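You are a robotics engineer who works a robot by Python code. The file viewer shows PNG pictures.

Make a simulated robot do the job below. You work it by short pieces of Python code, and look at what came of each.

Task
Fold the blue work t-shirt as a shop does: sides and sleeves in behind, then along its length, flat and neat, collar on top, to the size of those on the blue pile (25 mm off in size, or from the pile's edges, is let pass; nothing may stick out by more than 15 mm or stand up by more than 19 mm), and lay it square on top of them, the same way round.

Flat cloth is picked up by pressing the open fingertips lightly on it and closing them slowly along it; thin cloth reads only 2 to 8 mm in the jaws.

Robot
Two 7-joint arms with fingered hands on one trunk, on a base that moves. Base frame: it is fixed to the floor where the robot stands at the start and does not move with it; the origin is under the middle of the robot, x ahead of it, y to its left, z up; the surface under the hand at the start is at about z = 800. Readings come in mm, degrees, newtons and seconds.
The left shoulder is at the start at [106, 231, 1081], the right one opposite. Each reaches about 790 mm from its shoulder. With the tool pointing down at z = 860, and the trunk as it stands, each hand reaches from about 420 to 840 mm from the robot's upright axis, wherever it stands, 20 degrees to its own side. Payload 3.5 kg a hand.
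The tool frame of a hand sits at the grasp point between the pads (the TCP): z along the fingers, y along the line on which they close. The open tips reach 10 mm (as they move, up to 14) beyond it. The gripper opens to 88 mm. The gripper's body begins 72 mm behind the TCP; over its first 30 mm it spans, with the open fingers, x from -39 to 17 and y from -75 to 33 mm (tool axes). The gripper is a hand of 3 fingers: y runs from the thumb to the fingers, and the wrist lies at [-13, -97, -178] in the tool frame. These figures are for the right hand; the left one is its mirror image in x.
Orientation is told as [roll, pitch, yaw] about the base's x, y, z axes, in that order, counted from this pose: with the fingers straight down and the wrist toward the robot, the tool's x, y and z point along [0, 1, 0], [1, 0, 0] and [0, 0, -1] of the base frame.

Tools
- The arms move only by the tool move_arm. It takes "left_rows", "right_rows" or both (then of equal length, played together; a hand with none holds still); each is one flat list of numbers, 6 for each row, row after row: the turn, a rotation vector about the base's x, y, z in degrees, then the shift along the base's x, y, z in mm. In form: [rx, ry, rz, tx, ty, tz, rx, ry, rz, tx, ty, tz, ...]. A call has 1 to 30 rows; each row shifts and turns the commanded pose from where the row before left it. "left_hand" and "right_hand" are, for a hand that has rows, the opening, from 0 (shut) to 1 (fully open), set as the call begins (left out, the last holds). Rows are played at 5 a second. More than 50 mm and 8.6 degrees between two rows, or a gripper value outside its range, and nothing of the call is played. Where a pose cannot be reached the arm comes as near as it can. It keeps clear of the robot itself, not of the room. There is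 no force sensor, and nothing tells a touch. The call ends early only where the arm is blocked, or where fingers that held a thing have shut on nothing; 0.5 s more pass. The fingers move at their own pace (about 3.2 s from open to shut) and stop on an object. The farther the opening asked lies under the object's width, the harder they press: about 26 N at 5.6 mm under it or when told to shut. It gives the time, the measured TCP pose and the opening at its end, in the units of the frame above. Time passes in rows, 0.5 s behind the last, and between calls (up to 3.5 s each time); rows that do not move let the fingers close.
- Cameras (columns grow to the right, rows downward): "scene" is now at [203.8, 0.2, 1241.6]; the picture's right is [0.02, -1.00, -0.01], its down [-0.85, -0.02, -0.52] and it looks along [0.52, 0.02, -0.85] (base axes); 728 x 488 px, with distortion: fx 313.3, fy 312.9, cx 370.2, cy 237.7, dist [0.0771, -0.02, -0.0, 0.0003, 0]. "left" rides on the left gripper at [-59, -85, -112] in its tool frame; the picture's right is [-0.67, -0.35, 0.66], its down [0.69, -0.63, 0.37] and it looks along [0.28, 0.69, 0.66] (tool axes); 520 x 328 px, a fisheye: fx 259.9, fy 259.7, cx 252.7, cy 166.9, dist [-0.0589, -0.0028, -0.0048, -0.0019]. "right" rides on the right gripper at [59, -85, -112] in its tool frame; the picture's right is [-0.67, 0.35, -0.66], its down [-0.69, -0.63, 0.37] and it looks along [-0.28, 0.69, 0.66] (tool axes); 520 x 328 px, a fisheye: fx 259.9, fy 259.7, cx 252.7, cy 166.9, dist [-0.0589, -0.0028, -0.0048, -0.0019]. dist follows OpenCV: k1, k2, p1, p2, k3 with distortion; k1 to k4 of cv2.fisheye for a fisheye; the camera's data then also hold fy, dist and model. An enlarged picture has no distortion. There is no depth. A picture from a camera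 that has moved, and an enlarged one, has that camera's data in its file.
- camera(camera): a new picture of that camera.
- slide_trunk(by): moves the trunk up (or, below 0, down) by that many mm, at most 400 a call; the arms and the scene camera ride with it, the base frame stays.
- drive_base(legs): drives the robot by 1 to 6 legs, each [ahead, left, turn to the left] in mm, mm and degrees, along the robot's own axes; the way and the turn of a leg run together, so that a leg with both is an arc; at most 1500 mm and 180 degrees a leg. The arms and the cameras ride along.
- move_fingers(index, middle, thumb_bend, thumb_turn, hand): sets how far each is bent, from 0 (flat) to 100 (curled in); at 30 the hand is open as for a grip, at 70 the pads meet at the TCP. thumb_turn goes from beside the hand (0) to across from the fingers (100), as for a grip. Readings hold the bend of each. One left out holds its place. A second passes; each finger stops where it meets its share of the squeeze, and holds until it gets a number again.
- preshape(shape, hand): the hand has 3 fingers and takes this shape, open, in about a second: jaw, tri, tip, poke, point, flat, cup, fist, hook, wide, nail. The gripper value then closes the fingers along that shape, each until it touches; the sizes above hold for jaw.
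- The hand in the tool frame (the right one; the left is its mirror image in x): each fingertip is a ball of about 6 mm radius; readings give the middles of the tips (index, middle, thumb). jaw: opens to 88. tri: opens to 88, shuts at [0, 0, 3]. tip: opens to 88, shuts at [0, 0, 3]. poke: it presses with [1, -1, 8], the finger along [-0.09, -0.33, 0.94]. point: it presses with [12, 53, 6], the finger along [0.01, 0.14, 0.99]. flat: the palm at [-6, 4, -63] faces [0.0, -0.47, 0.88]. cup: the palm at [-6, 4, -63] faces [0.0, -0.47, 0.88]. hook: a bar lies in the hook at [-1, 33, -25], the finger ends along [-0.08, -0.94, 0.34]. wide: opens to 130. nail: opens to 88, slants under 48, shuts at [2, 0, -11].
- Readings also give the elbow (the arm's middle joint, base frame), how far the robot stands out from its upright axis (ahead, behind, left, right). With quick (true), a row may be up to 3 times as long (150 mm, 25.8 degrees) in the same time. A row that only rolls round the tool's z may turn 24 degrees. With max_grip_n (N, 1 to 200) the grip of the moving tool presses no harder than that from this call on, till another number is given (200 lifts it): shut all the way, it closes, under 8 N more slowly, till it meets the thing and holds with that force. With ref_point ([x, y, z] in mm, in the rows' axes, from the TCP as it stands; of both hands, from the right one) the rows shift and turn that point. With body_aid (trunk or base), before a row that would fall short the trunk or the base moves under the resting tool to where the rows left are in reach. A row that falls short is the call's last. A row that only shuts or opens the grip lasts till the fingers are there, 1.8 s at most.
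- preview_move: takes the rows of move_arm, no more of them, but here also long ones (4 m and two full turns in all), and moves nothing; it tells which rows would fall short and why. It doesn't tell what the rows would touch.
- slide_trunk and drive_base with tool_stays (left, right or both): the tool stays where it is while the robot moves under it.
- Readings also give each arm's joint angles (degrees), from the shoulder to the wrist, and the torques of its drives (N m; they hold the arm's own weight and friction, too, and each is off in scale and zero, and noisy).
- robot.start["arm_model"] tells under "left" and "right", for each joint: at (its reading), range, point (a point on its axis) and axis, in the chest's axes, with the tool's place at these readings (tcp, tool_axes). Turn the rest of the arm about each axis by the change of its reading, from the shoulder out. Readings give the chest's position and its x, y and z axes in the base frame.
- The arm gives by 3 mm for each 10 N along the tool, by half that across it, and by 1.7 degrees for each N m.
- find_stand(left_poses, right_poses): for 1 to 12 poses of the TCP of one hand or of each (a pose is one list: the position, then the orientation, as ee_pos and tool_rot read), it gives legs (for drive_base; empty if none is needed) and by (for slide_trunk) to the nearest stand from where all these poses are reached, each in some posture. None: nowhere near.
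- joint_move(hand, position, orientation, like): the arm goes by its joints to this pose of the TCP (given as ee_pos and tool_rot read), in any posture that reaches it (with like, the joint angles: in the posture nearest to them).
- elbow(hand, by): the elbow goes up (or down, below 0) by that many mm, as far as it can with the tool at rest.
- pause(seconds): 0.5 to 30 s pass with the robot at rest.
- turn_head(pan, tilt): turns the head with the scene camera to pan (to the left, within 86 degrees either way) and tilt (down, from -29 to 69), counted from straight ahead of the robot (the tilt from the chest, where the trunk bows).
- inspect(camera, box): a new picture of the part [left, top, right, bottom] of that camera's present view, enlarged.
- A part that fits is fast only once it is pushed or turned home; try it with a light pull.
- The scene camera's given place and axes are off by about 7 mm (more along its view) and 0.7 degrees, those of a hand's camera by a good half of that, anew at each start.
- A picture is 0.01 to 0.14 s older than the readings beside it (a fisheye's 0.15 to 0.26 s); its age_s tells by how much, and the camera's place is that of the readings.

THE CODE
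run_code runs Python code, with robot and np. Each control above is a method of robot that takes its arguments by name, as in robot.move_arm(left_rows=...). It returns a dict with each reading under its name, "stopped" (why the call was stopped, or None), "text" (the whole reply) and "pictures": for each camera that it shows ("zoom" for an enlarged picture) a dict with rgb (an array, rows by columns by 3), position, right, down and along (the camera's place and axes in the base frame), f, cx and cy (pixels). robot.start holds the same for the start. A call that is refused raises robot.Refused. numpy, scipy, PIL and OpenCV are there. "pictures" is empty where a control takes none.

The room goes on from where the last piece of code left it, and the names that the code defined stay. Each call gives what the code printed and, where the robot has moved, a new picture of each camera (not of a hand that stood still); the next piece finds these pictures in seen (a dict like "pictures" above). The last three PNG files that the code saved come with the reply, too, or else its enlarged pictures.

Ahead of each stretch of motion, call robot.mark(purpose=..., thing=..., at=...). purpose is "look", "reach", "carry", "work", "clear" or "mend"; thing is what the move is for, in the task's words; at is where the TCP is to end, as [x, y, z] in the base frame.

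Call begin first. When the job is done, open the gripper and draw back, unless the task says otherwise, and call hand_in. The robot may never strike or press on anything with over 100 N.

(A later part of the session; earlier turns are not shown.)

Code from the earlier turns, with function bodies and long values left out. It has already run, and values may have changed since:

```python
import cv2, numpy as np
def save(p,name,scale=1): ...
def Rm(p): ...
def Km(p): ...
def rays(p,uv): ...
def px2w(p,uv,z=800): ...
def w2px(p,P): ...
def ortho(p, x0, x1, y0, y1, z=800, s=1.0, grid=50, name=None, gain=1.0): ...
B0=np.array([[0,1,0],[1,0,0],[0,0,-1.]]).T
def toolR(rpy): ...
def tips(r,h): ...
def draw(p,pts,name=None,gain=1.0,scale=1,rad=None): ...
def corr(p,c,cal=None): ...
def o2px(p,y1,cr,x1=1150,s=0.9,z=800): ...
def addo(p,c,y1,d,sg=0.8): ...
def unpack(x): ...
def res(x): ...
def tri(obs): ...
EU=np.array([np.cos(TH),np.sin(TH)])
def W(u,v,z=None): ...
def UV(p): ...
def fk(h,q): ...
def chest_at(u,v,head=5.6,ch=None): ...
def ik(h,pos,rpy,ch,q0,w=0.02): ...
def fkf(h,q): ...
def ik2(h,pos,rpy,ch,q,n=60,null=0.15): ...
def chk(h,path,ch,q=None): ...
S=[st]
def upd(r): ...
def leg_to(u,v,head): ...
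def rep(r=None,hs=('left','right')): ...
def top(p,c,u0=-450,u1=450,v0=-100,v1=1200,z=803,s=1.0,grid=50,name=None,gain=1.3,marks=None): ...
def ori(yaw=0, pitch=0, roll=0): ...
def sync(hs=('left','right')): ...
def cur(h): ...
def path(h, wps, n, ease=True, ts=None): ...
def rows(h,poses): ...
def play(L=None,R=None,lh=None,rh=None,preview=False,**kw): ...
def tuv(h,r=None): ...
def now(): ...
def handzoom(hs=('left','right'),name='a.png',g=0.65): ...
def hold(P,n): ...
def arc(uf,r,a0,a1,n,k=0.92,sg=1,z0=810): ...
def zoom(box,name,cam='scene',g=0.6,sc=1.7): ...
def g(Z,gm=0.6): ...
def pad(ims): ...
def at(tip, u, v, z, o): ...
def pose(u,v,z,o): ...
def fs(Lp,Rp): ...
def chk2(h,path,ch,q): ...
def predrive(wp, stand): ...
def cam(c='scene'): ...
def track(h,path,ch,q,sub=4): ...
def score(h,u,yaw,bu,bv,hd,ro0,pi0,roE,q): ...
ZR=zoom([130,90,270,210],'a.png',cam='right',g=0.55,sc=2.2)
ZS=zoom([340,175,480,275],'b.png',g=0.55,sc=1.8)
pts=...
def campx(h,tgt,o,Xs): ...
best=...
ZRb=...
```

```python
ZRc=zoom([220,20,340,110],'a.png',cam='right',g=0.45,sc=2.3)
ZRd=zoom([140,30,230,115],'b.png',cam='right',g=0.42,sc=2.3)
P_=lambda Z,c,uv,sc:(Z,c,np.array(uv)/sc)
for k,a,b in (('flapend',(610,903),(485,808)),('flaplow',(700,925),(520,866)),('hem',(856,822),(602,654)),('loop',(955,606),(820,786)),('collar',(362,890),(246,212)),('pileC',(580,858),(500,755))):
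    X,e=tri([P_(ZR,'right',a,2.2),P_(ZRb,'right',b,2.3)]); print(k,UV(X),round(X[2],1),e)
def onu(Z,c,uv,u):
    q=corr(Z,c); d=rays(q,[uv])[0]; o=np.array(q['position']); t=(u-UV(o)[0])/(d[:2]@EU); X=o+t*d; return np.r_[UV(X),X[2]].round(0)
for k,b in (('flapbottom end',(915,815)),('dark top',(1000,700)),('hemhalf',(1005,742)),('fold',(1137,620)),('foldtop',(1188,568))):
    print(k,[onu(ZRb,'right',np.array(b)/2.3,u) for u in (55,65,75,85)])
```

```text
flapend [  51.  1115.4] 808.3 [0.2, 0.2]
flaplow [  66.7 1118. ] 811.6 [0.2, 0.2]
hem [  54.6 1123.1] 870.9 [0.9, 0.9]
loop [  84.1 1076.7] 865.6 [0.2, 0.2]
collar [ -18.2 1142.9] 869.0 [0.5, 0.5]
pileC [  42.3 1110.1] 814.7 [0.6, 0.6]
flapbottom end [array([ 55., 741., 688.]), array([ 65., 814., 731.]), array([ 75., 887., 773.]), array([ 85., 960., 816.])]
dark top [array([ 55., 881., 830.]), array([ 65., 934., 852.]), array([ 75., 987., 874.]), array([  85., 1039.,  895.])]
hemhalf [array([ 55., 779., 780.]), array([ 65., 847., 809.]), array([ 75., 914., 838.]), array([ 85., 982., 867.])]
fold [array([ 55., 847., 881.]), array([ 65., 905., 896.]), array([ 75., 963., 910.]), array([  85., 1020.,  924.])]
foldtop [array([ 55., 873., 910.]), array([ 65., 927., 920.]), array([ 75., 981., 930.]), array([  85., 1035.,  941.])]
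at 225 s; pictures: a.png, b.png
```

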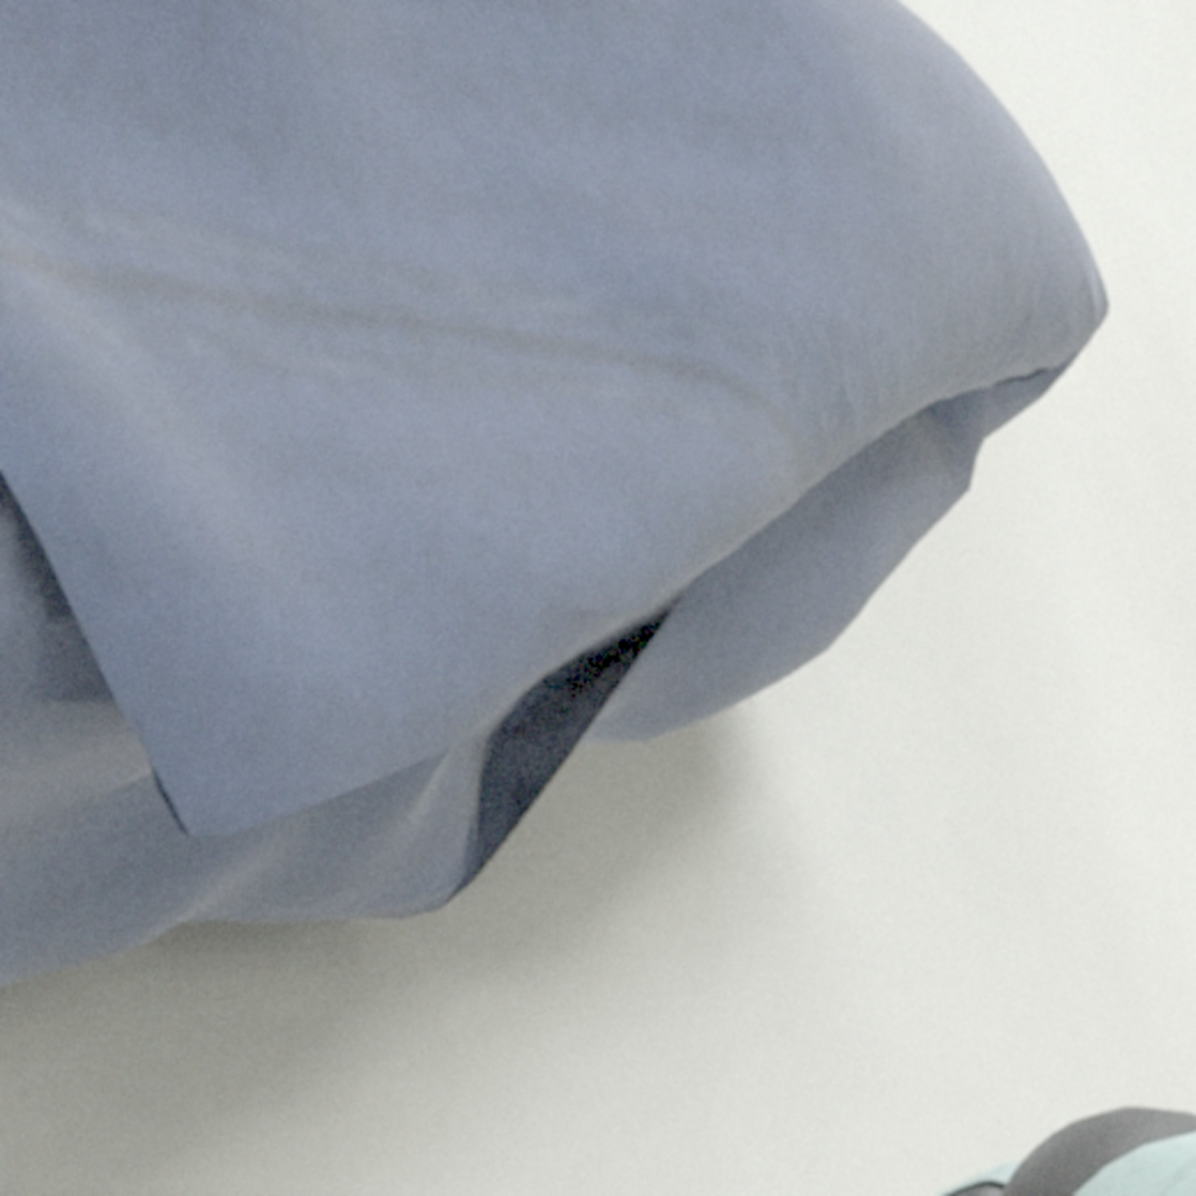

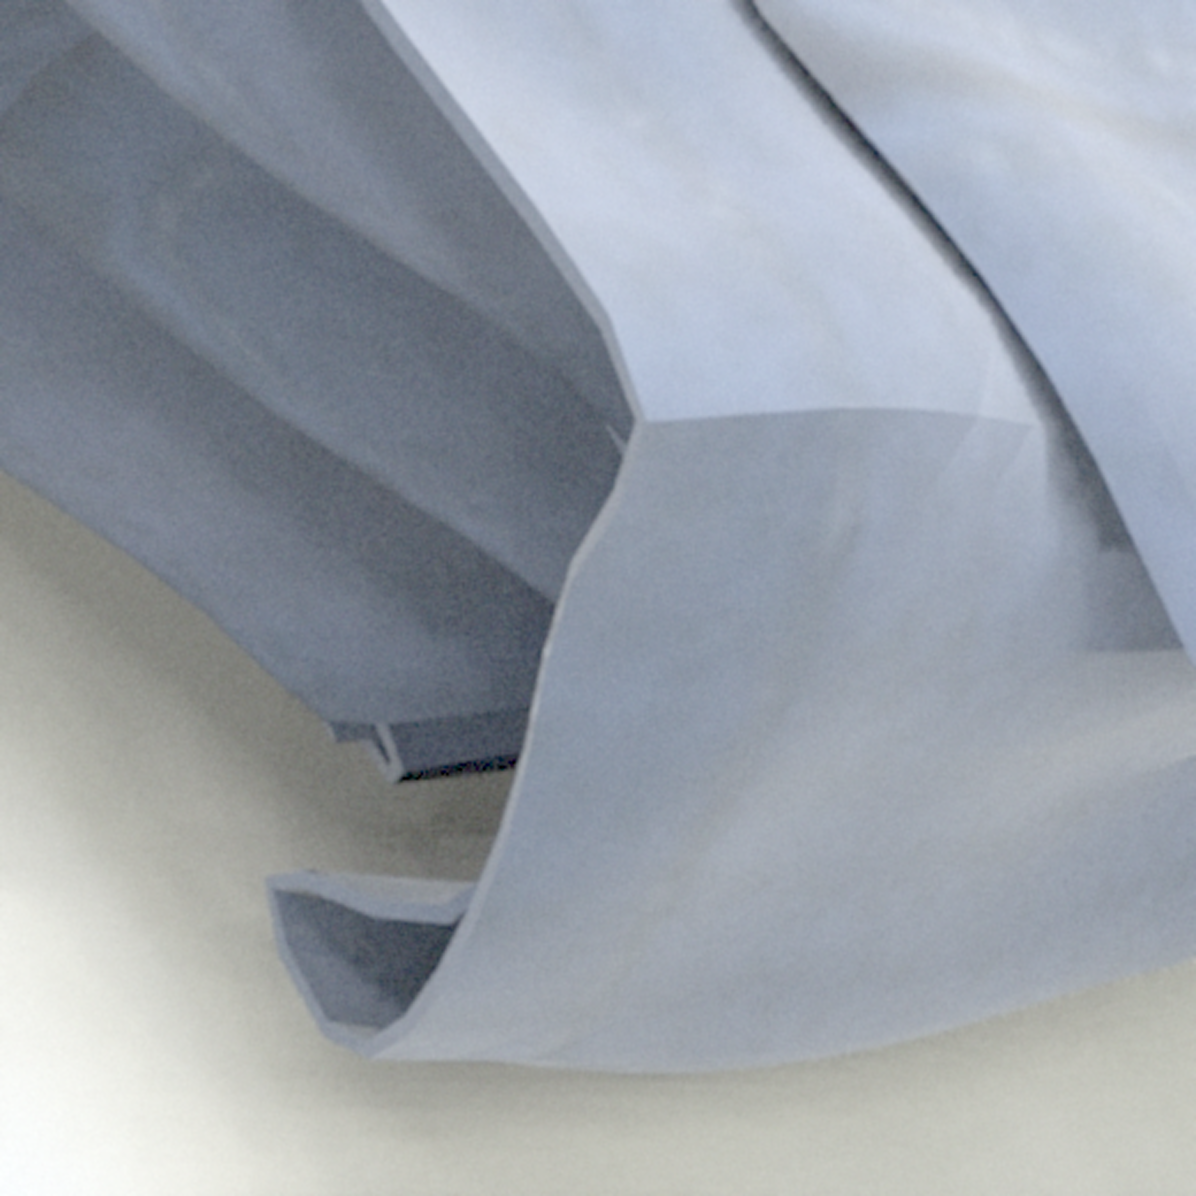

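```python
FRm=[-1.7,23.7,2.6]
def lowest(h,u,v,z,o):
    sx=1 if h=='right' else -1
    M=o.as_matrix()@B0; P0=W(u,v,z)
    out={}
    for k,p_ in (('cam',[59*sx,-85,-112]),('wrist',[-13*sx,-97,-178]),('heel',[17*sx,-75,-72]),('heel2',[-39*sx,-75,-72])):
        X=P0+M@np.array(p_); out[k]=np.r_[UV(X),X[2]].round(0).tolist()
    return out
for yaw,pit,rl in ((160,0,35),(150,0,35),(150,-10,35),(165,-10,38)):
    o=ori(yaw,pit,rl)
    wps=[(135,1170,875,ori((108+yaw)/2,-5,rl/2)),at(FRm,55,1142,828,o),at(FRm,53,1119,825,o),at(FRm,68,1101,821,o),
         (105,1097,850,ori(yaw-12,pit,rl)),(100,1097,895,ori(120,pit,rl)),(70,1099,922,ori(90,pit/2,rl)),(25,1101,922,ori(60,0,rl)),(-15,1103,900,ori(35,0,rl)),(-33,1104,882,ori(20,0,rl))]
    R_=path('right',wps,30,ease=False)
    print(yaw,pit,rl,lowest('right',*wps[2]),lowest('right',*wps[-1]))
    t=robot.preview_move(right_rows=rows('right',R_)); print(t['text'][:330]); print()
oL=ori(-15,0,-10)
L_=path('left',[(-70,1020,975,ori(-30,0,-12)),(-26,1088,925,oL),(-26,1088,883,oL),(-28,1080,930,ori(-18,-5,-15)),(-45,1045,995,ori(-25,-15,-25))],24)
t=robot.preview_move(left_rows=rows('left',L_)); print(t['text'][:330]); print(lowest('left',-45,1045,995,ori(-25,-15,-25)))
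```

```text
160 0 35 {'cam': [134.0, 1262.0, 865.0], 'wrist': [170.0, 1248.0, 955.0], 'heel': [139.0, 1204.0, 857.0], 'heel2': [159.0, 1161.0, 887.0]} {'cam': [-133.0, 1147.0, 989.0], 'wrist': [-120.0, 1243.0, 1002.0], 'heel': [-109.0, 1153.0, 935.0], 'heel2': [-90.0, 1196.0, 905.0]}
right hand would fall short: row 11 (row 11: the arm is stretched; short by 13.0 mm and 3.0 degrees; another posture of the arm reaches the last pose; with body_aid the robot looks for a place from which the rows are in reach)
right fingertips at the last pose, as now bent (base frame): [[730.0, -1016.0, 887.0], [735.0, -1026.0,

150 0 35 {'cam': [117.0, 1272.0, 858.0], 'wrist': [163.0, 1264.0, 944.0], 'heel': [129.0, 1215.0, 849.0], 'heel2': [157.0, 1176.0, 876.0]} {'cam': [-133.0, 1147.0, 989.0], 'wrist': [-120.0, 1243.0, 1002.0], 'heel': [-109.0, 1153.0, 935.0], 'heel2': [-90.0, 1196.0, 905.0]}
every row is in reach
right fingertips at the last pose, as now bent (base frame): [[730.0, -1016.0, 887.0], [735.0, -1026.0, 879.0], [688.0, -1038.0, 876.0]]

150 -10 35 {'cam': [96.0, 1278.0, 865.0], 'wrist': [130.0, 1273.0, 957.0], 'heel': [115.0, 1222.0, 858.0], 'heel2': [143.0, 1185.0, 890.0]} {'cam': [-133.0, 1147.0, 989.0], 'wrist': [-120.0, 1243.0, 1002.0], 'heel': [-109.0, 1153.0, 935.0], 'heel2': [-90.0, 1196.0, 905.0]}
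every row is in reach
right fingertips at the last pose, as now bent (base frame): [[730.0, -1016.0, 887.0], [735.0, -1026.0, 879.0], [688.0, -1038.0, 876.0]]

165 -10 38 {'cam': [121.0, 1266.0, 873.0], 'wrist': [139.0, 1257.0, 969.0], 'heel': [129.0, 1208.0, 868.0], 'heel2': [143.0, 1167.0, 904.0]} {'cam': [-133.0, 1152.0, 986.0], 'wrist': [-120.0, 1249.0, 994.0], 'heel': [-109.0, 1156.0, 933.0], 'heel2': [-90.0, 1197.0, 900.0]}
every row is in reach
right fingertips at the last pose, as now bent (base frame): [[730.0, -1016.0, 888.0], [735.0, -1026.0, 879.0], [688.0, -1037.0, 875.0]]

every row is in reach
left fingertips at the last pose, as now bent (base frame): [[712.0, -982.0, 1002.0], [716.0, -970.0, 998.0], [675.0, -969.0, 983.0]]
{'cam': [-172.0, 1026.0, 1077.0], 'wrist': [-171.0, 934.0, 1109.0], 'heel': [-136.0, 1009.0, 1034.0], 'heel2': [-113.0, 960.0, 1018.0]}
at 225 s; pictures: scene
```

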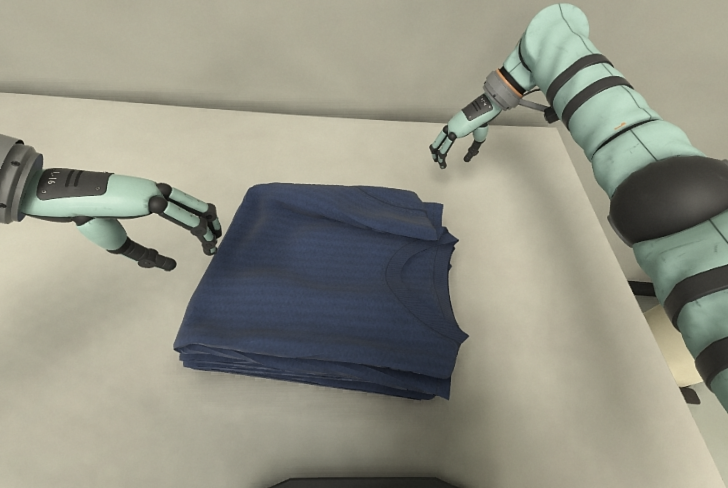

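```python
oL=ori(-15,0,-10)
L_=path('left',[(-75,1000,975,ori(-32,0,-12)),(-28,1082,925,oL),(-25,1087,884,oL)],13,ts=[0.42,0.78,1])
t=play(L_,None,preview=True)
if 'every row' in t['text']:
    robot.mark(purpose='mend',thing='far shoulder corner of the blue work t-shirt',at=list(map(float,L_[-1][0])))
    r=play(L_,None,lh=0.4)
    print(tuv('left'),tips(r,'left')[:,2])
    ZA=zoom([150,120,370,320],'a.png',cam='left',g=0.6,sc=2)
    ZB=zoom([110,0,250,80],'b.png',cam='right',g=0.55,sc=2)
    ZC=zoom([350,170,490,280],'c.png',g=0.55,sc=1.6)
```

```text
left_rows 13 max step 37.4 7.3
every row is in reach
left fingertips at the last pose, as now bent (base frame): [[737.0, -1021.0, 883.0], [739.0, -1007.0, 880.0], [696.0, -1009.0, 880.0]]
t 228.7 stopped None base [-519.6 1042.5] 10.6 chest 1065.9
  left [ -24.1 1085.2] 884.3 [-9.6, -2.6, -9.2] w 34.2 q [95.6, 33.0, -71.7, 110.3, 74.6, -89.5, 111.3] tq [11.96, 3.38, 6.97, 0.17, -0.16, 0.02, 0.11]
   left meas-cmd [0.7 1.9 0.3] tips [[-4.5, 22.0, 2.5], [9.3, 22.5, 3.0], [0.1, -23.6, 3.1]]
[[  -4.  1095.6]
 [   0.  1082.6]
 [ -46.9 1079.6]] [883.6 880.8 880.2]
at 229 s; pictures: scene, left, a.png, b.png, c.png
```

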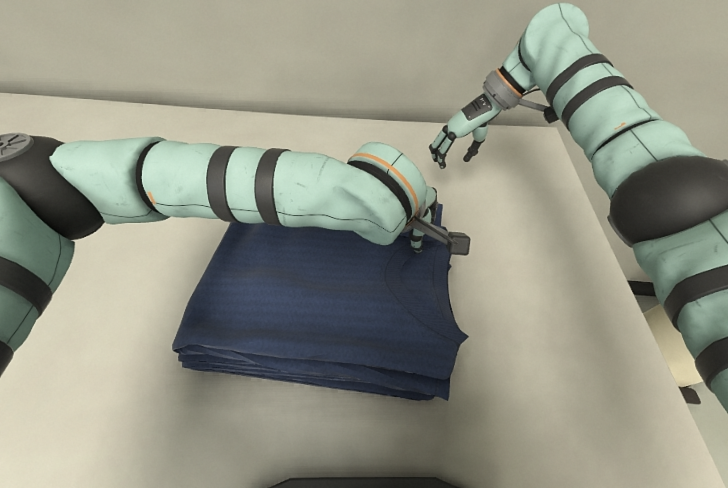

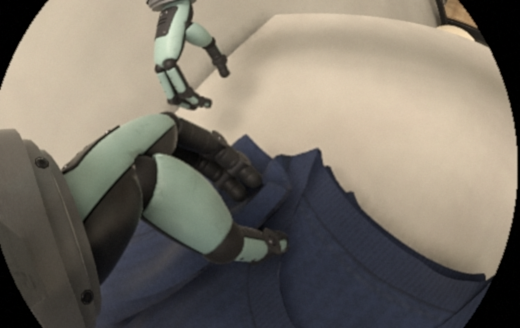

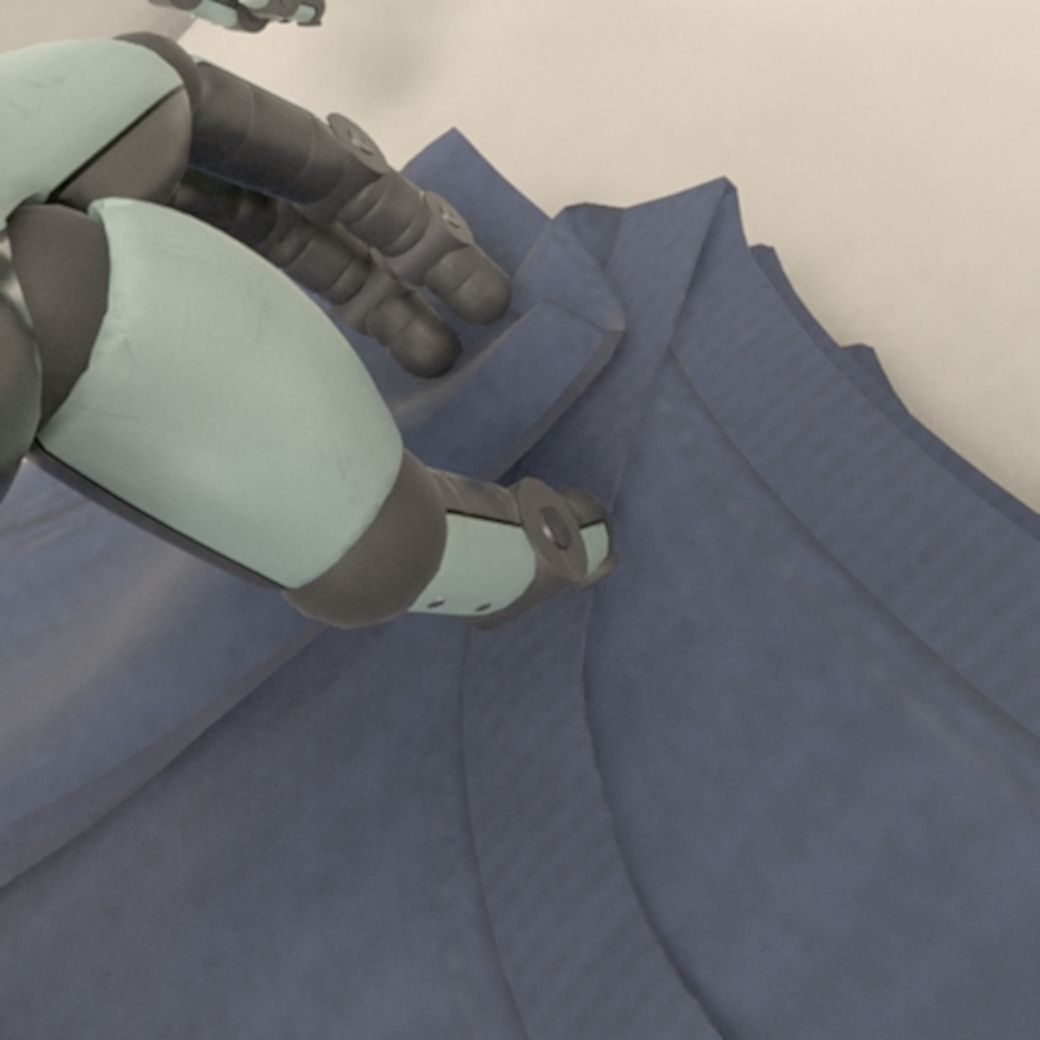

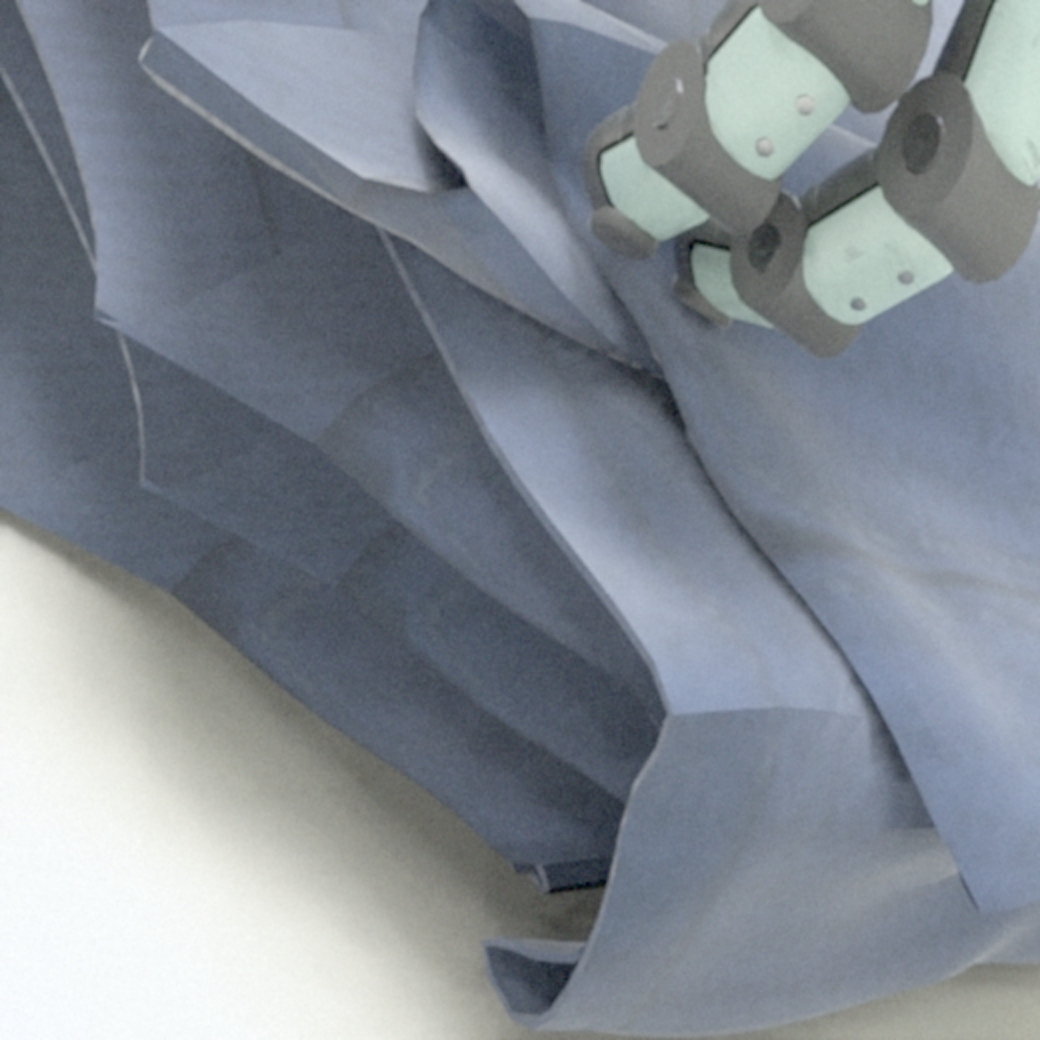

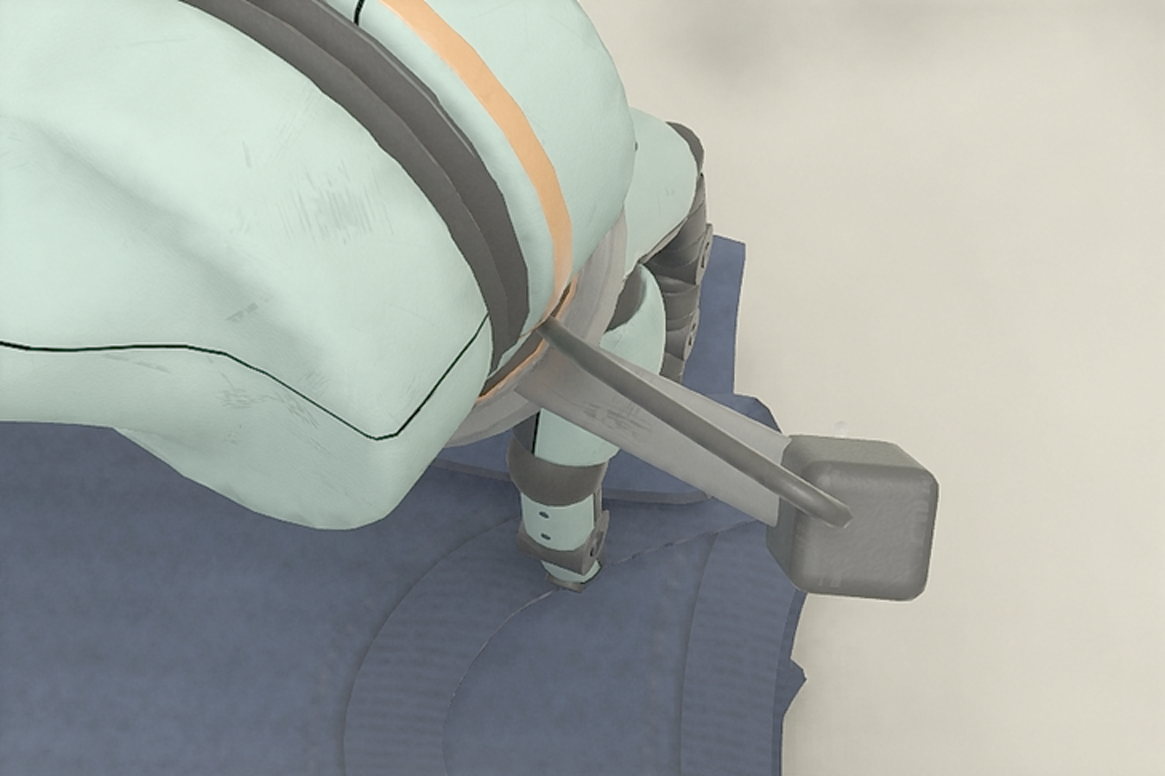

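```python
L_=hold(path('left',[(-21,1088,883.5,oL)],4),4)
robot.mark(purpose='mend',thing='far shoulder corner of the blue work t-shirt',at=list(map(float,L_[-1][0])))
r=play(L_,None,lh=0)
ZA=zoom([170,130,340,300],'a.png',cam='left',g=0.6,sc=2)
ZB=zoom([110,0,250,80],'b.png',cam='right',g=0.55,sc=2)
```

```text
t 232.3 stopped None base [-519.6 1042.5] 10.6 chest 1065.9
  left [ -20.8 1085.7] 883.8 [-9.6, -2.6, -9.2] w 0.0 q [95.5, 32.8, -71.6, 109.5, 74.5, -89.0, 110.5] tq [12.03, 2.97, 6.65, 0.03, -0.19, 0.02, 0.13]
   left meas-cmd [-0.1  2.3  0.3] tips [[-6.2, 3.9, 4.1], [8.6, 3.3, 5.3], [0.5, -7.6, 3.9]]
at 232 s; pictures: scene, left, a.png, b.png
```

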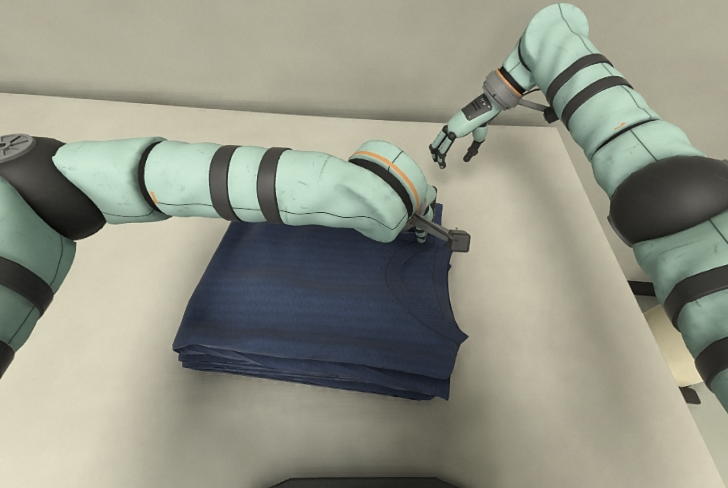

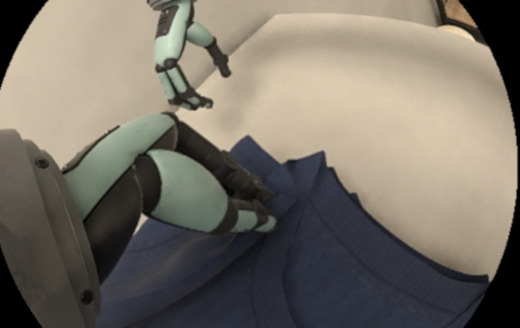

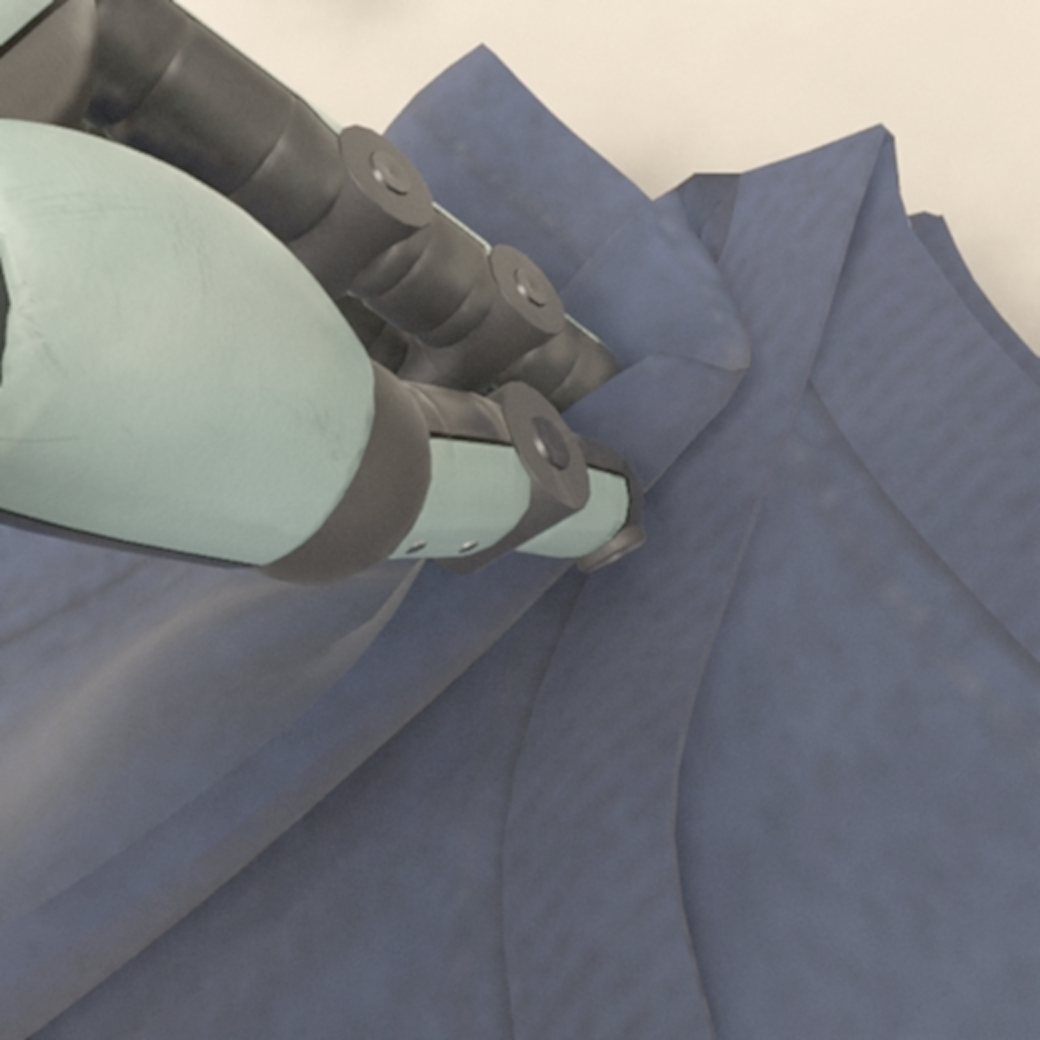

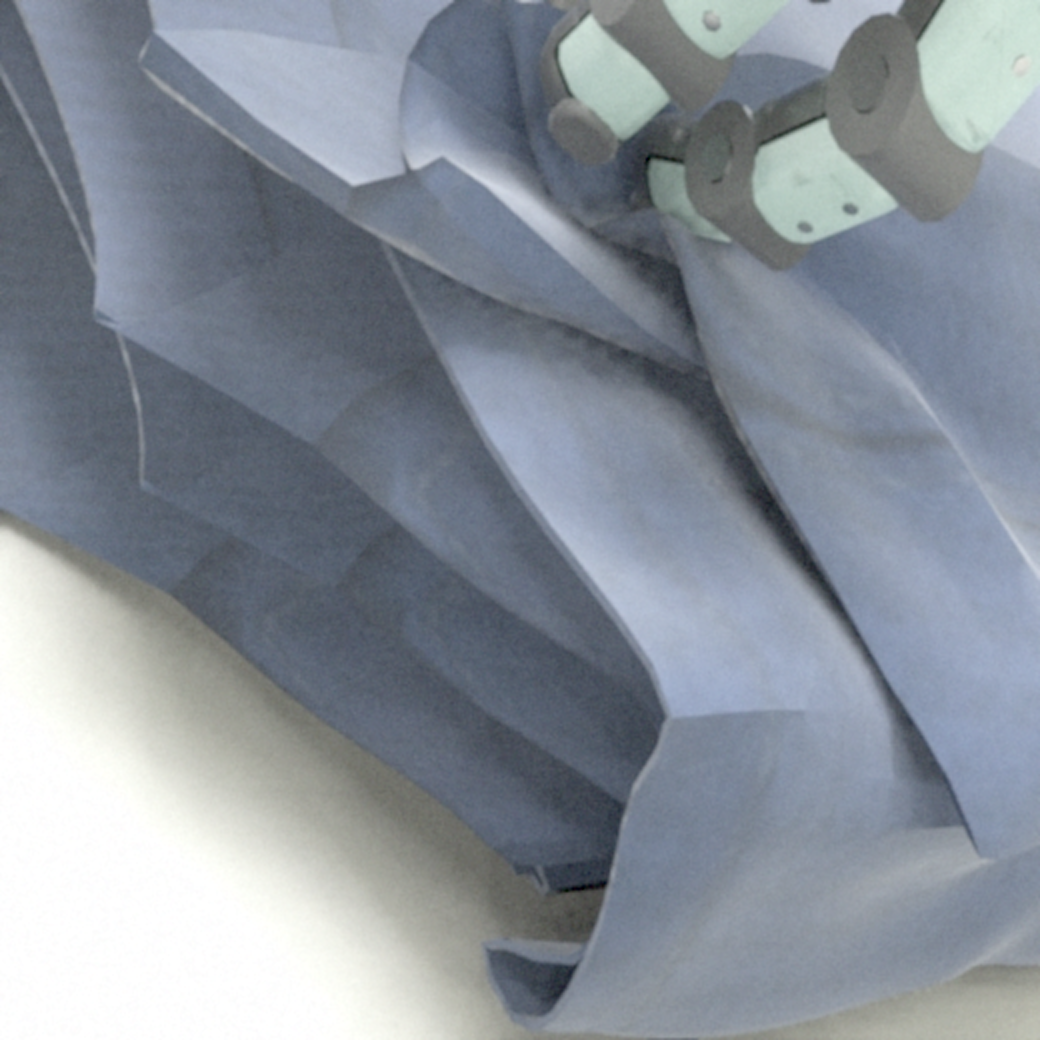

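```python
oR=ori(165,-10,38)
wp=at(FRm,55,1150,830,oR)
print(campx('right',wp[:3],oR,((60,1118,840),(60,950,860),(-50,1035,980),(-20,1050,880),(-100,1100,870))))
oH=ori(-25,-15,-25)
L_=path('left',[(-24,1082,920,ori(-17,-3,-13)),(-36,1064,962,ori(-21,-9,-19)),(-55,1035,995,oH)],14)
R_=path('right',[(140,1172,868,ori(138,-8,20)),wp],14)
t=play(L_,R_,preview=True)
if 'every row' in t['text']:
    robot.mark(purpose='mend',thing='far shoulder corner and far side flap of the blue work t-shirt',at=list(map(float,L_[-1][0])))
    r=play(L_,R_)
    Rc=cam('right'); save(g(Rc,0.55),'a.png',2.4)
    Lc=cam('left'); save(g(Lc,0.6),'b.png',2.4)
    ZC=zoom([250,130,520,330],'c.png',g=0.55,sc=1.6)
```

```text
(array([ 123., 1297.,  878.]), [array([276., 219.]), array([305., 267.]), array([419., 175.]), array([337., 179.]), array([337.,  93.])])
left_rows 14 max step 11.8 2.2
right_rows 14 max step 13.6 5.8
every row is in reach
left fingertips at the last pose, as now bent (base frame): [[685.0, -971.0, 995.0], [690.0, -958.0, 989.0], [676.0, -963.0, 988.0]]
right fingertips at the last pose, as now bent (base frame): [[801.0, -1072.0, 825.0], [804.0, -1061.0, 834.0], [849.0, -1079.0, 828.0]]
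t 235.7 stopped None base [-519.6 1042.5] 10.6 chest 1065.9
  left [ -54.1 1033. ] 994.9 [-18.0, -23.2, -12.2] w 0.0 q [91.2, 51.7, -59.0, 134.6, 62.6, -84.0, 112.9] tq [11.11, 2.57, 6.32, -0.7, -0.3, -0.03, 0.15]
  right [  76.2 1159.1] 830.3 [-39.0, -1.5, 167.4] w 35.5 q [65.2, 35.8, -18.0, 58.8, 152.3, -140.1, -86.3] tq [14.79, 8.28, 2.44, 3.06, 0.5, 0.39, 0.05]
   left meas-cmd [ 0.7  2.1 -0.1] tips [[-6.1, 4.6, 4.2], [8.6, 3.3, 5.3], [0.5, -7.6, 3.9]]
   right meas-cmd [-0.6  1.  -0. ] tips [[4.9, 24.4, 2.5], [-8.3, 23.0, 2.7], [0.1, -23.8, 2.2]]
at 236 s; pictures: scene, right, left, a.png, b.png, c.png
```

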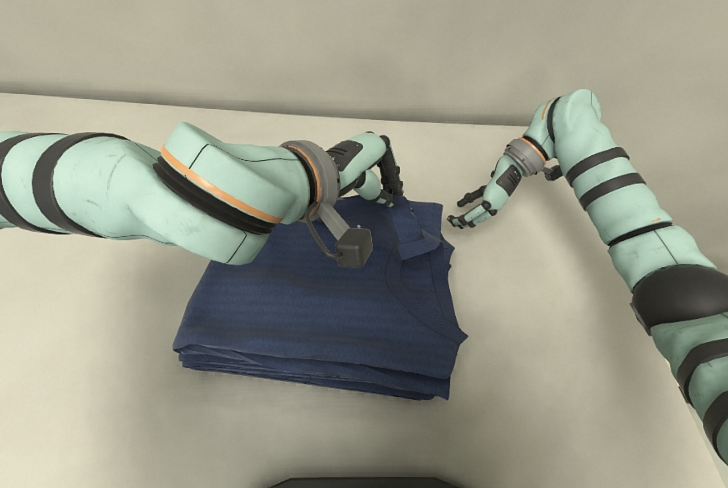

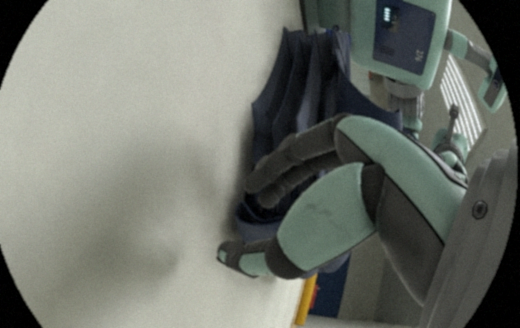

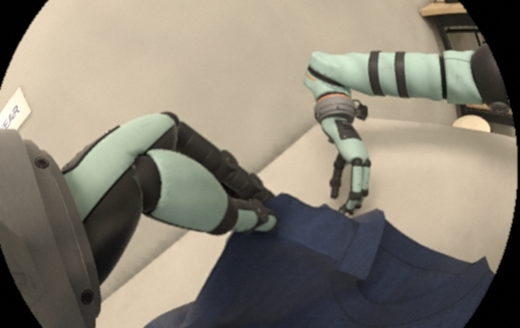

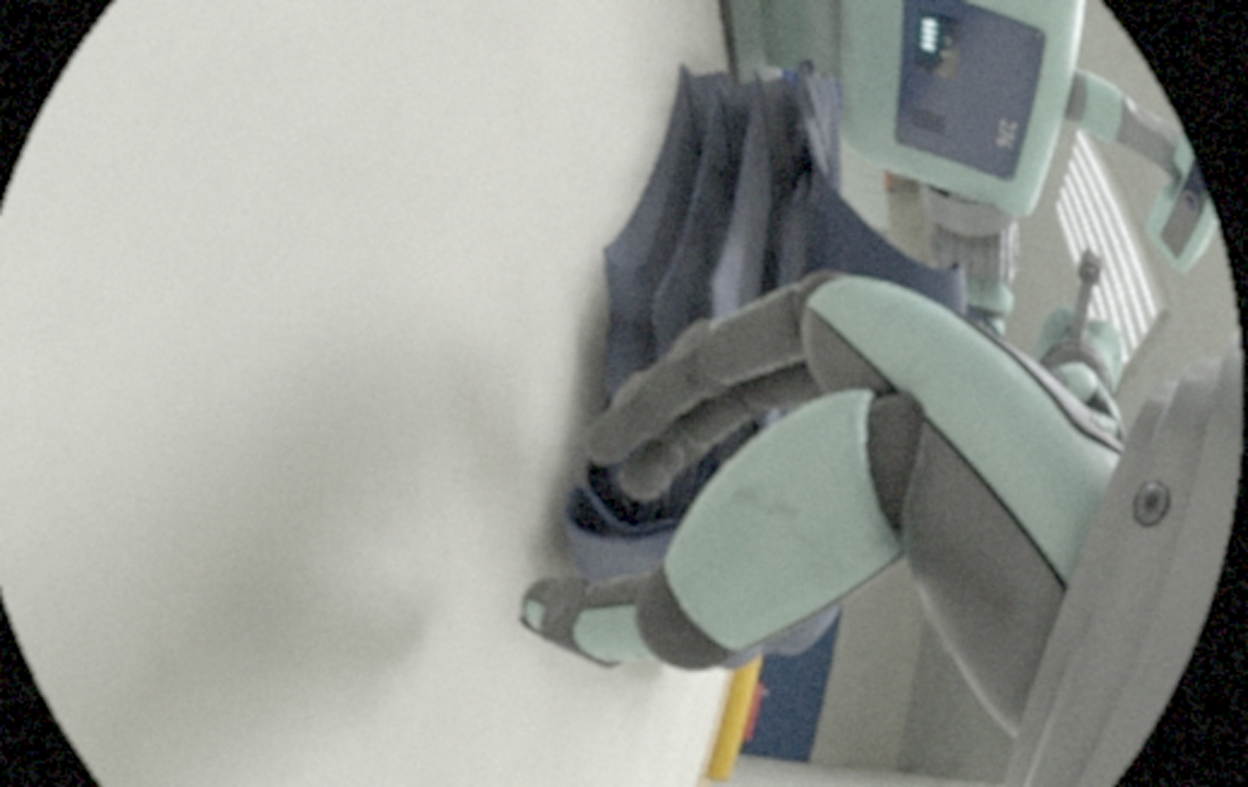

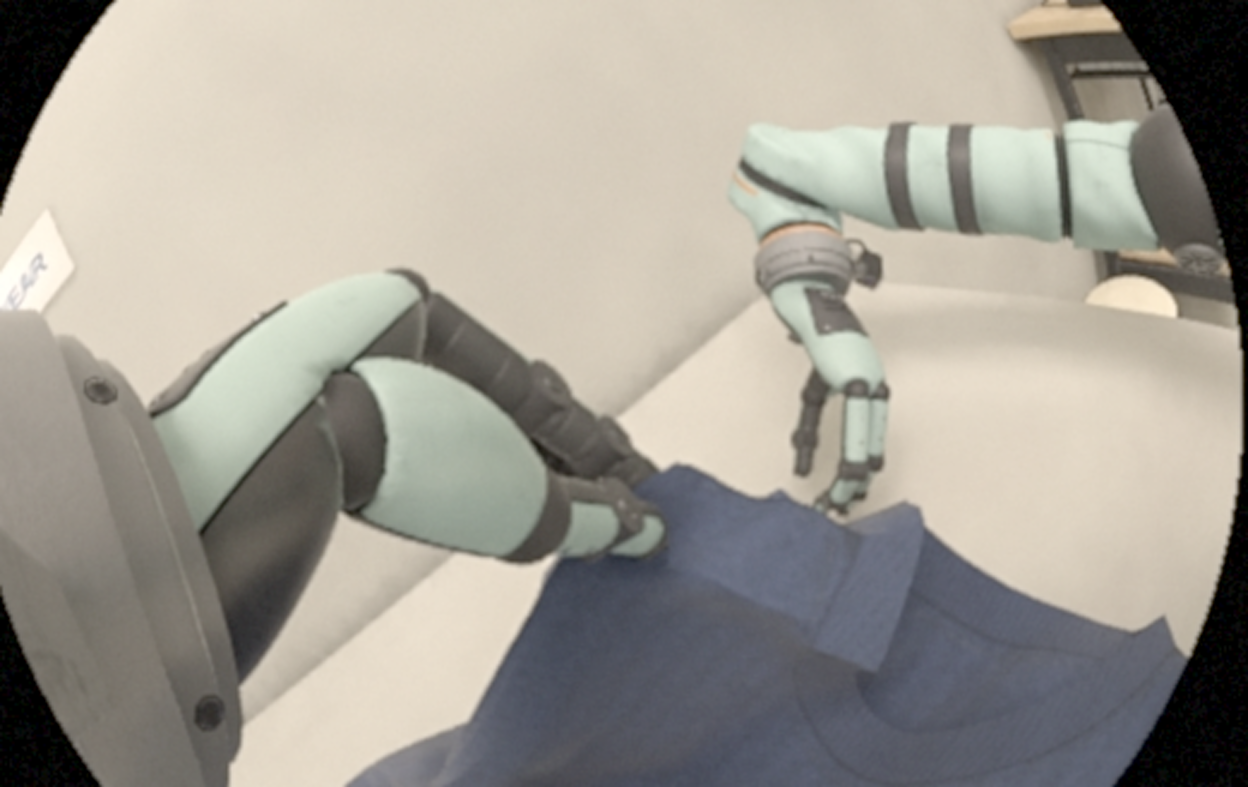

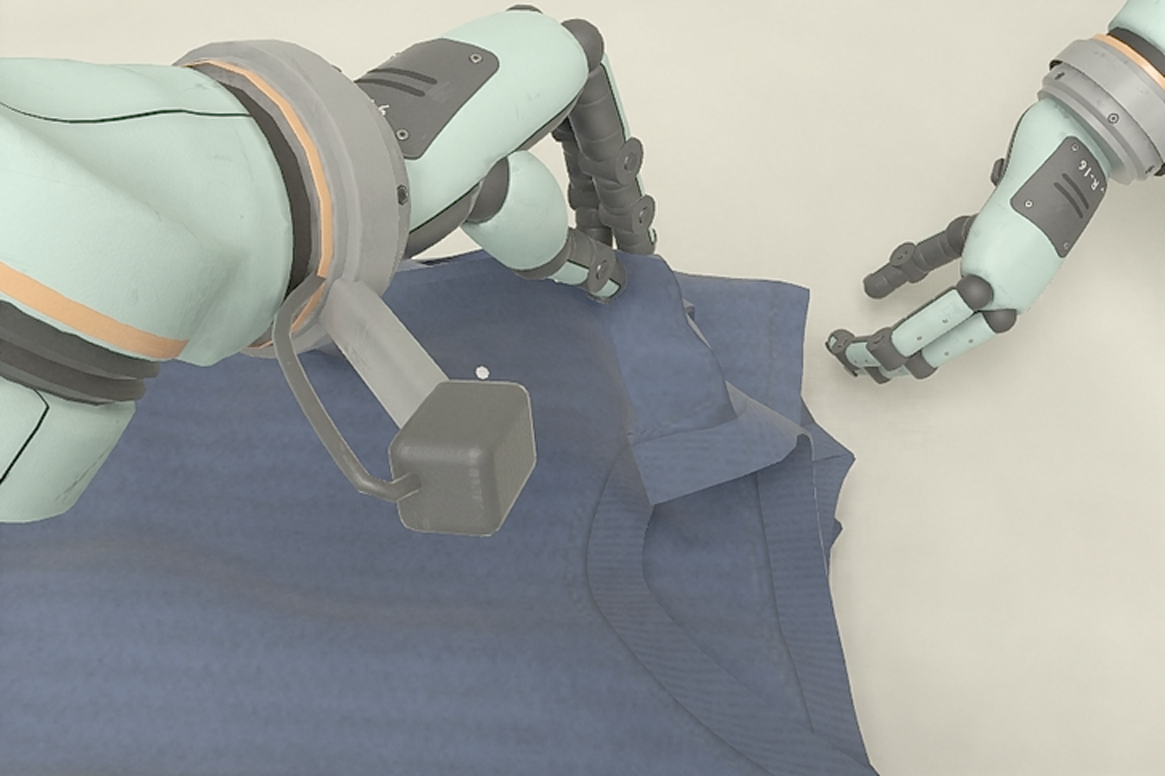

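```python
ZA=zoom([205,150,335,290],'a.png',cam='right',g=0.45,sc=2.2)
ZC=zoom([370,175,490,255],'c.png',g=0.55,sc=1.6)
print(tuv('right'),tips(S[0],'right')[:,2])
q_=corr(ZA,'right')
for X in ((51,1115.4,808.3),(66.7,1118,811.6),(55,1122,871),(42,1110,815)): print(X,(w2px(q_,[W(*X)])[0]*2.2).round(0))
```

```text
[[  52.2 1153.5]
 [  56.9 1144.2]
 [  99.1 1165.2]] [825.9 834.  827.9]
(51, 1115.4, 808.3) [339. 395.]
(66.7, 1118, 811.6) [318. 532.]
(55, 1122, 871) [938. 520.]
(42, 1110, 815) [430. 351.]
at 236 s; pictures: a.png, c.png
```

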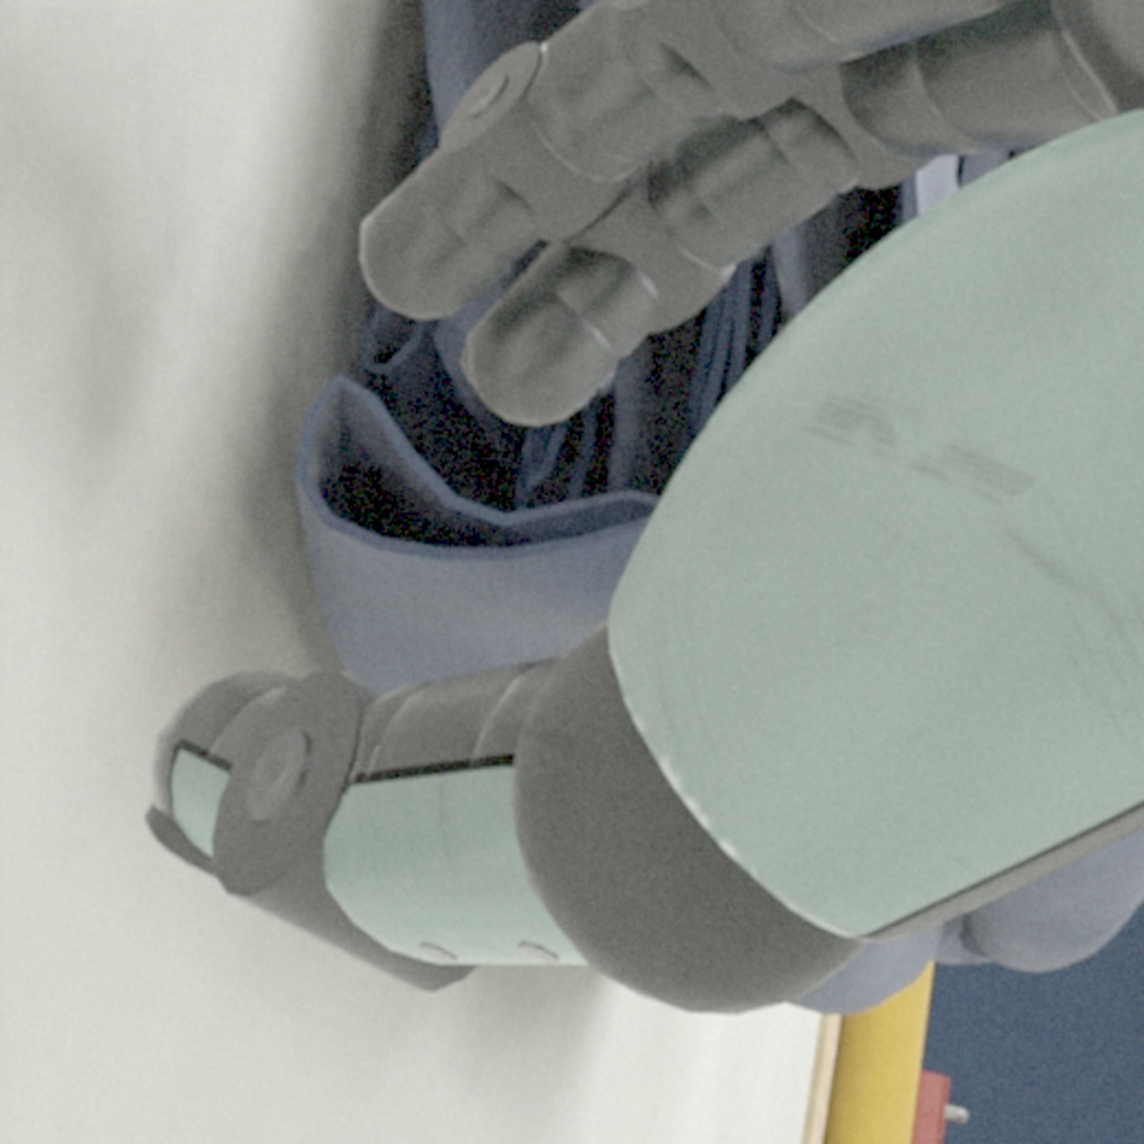

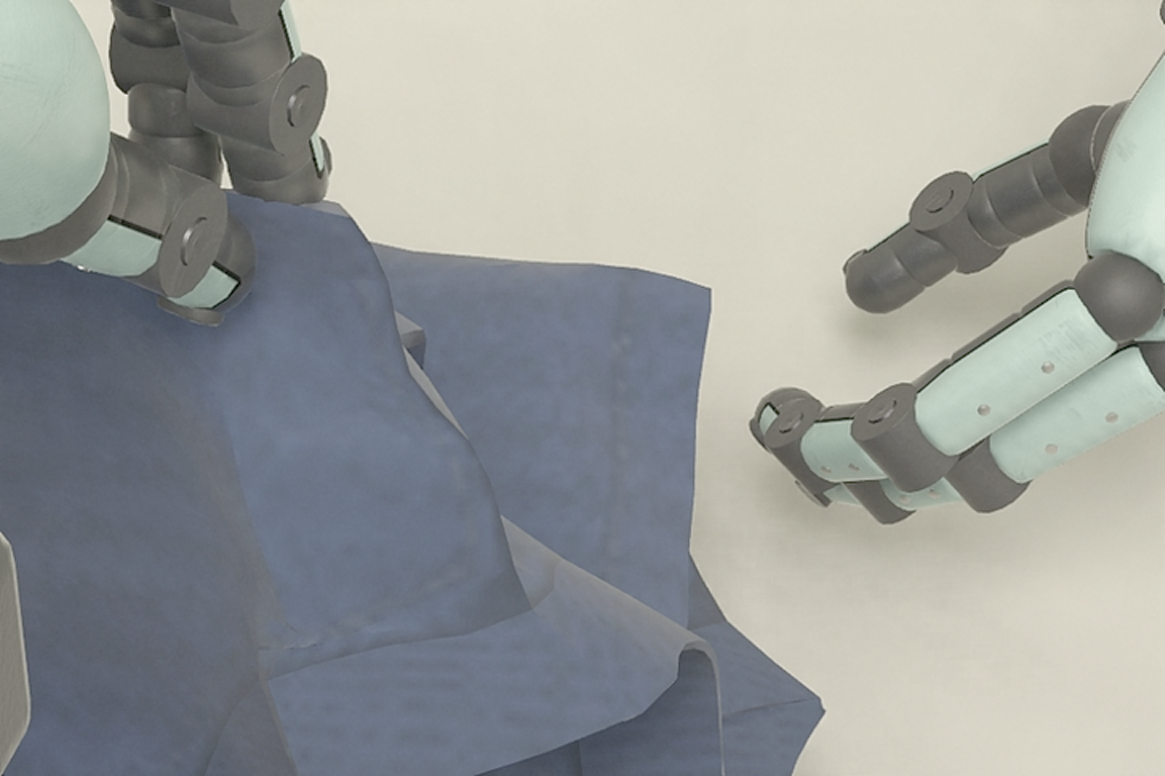

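```python
R_=path('right',[at(FRm,51,1126,828,oR),at(FRm,52,1119,827,oR),at(FRm,60,1111,825,oR),at(FRm,73,1101,821,oR)],10,ts=[0.3,0.45,0.68,1])
t=play(None,R_,preview=True)
if 'every row' in t['text']:
    robot.mark(purpose='mend',thing='far side flap of the blue work t-shirt, at the hem',at=list(map(float,R_[-1][0])))
    r=play(None,R_)
    print(tuv('right'),tips(S[0],'right')[:,2])
    ZA=zoom([190,130,340,300],'a.png',cam='right',g=0.45,sc=2.0)
    ZC=zoom([370,175,490,255],'c.png',g=0.55,sc=1.6)
```

```text
right_rows 10 max step 7.8 0.0
every row is in reach
right fingertips at the last pose, as now bent (base frame): [[814.0, -1021.0, 816.0], [818.0, -1011.0, 825.0], [862.0, -1028.0, 819.0]]
t 239.0 stopped None base [-519.6 1042.5] 10.6 chest 1065.9
  right [  95.2 1109.1] 821.3 [-39.1, -1.8, 167.6] w 35.7 q [71.4, 27.7, -17.5, 47.4, 143.5, -137.4, -91.7] tq [16.11, 5.99, 2.01, 3.5, 0.52, 0.5, 0.01]
   right meas-cmd [ 0.4  2.1 -0. ] tips [[4.9, 24.4, 2.5], [-8.9, 23.8, 3.2], [0.1, -23.8, 2.2]]
[[  71.2 1103.6]
 [  75.5 1093.3]
 [ 118.2 1115.2]] [817.  825.2 818.8]
at 239 s; pictures: scene, right, a.png, c.png
```

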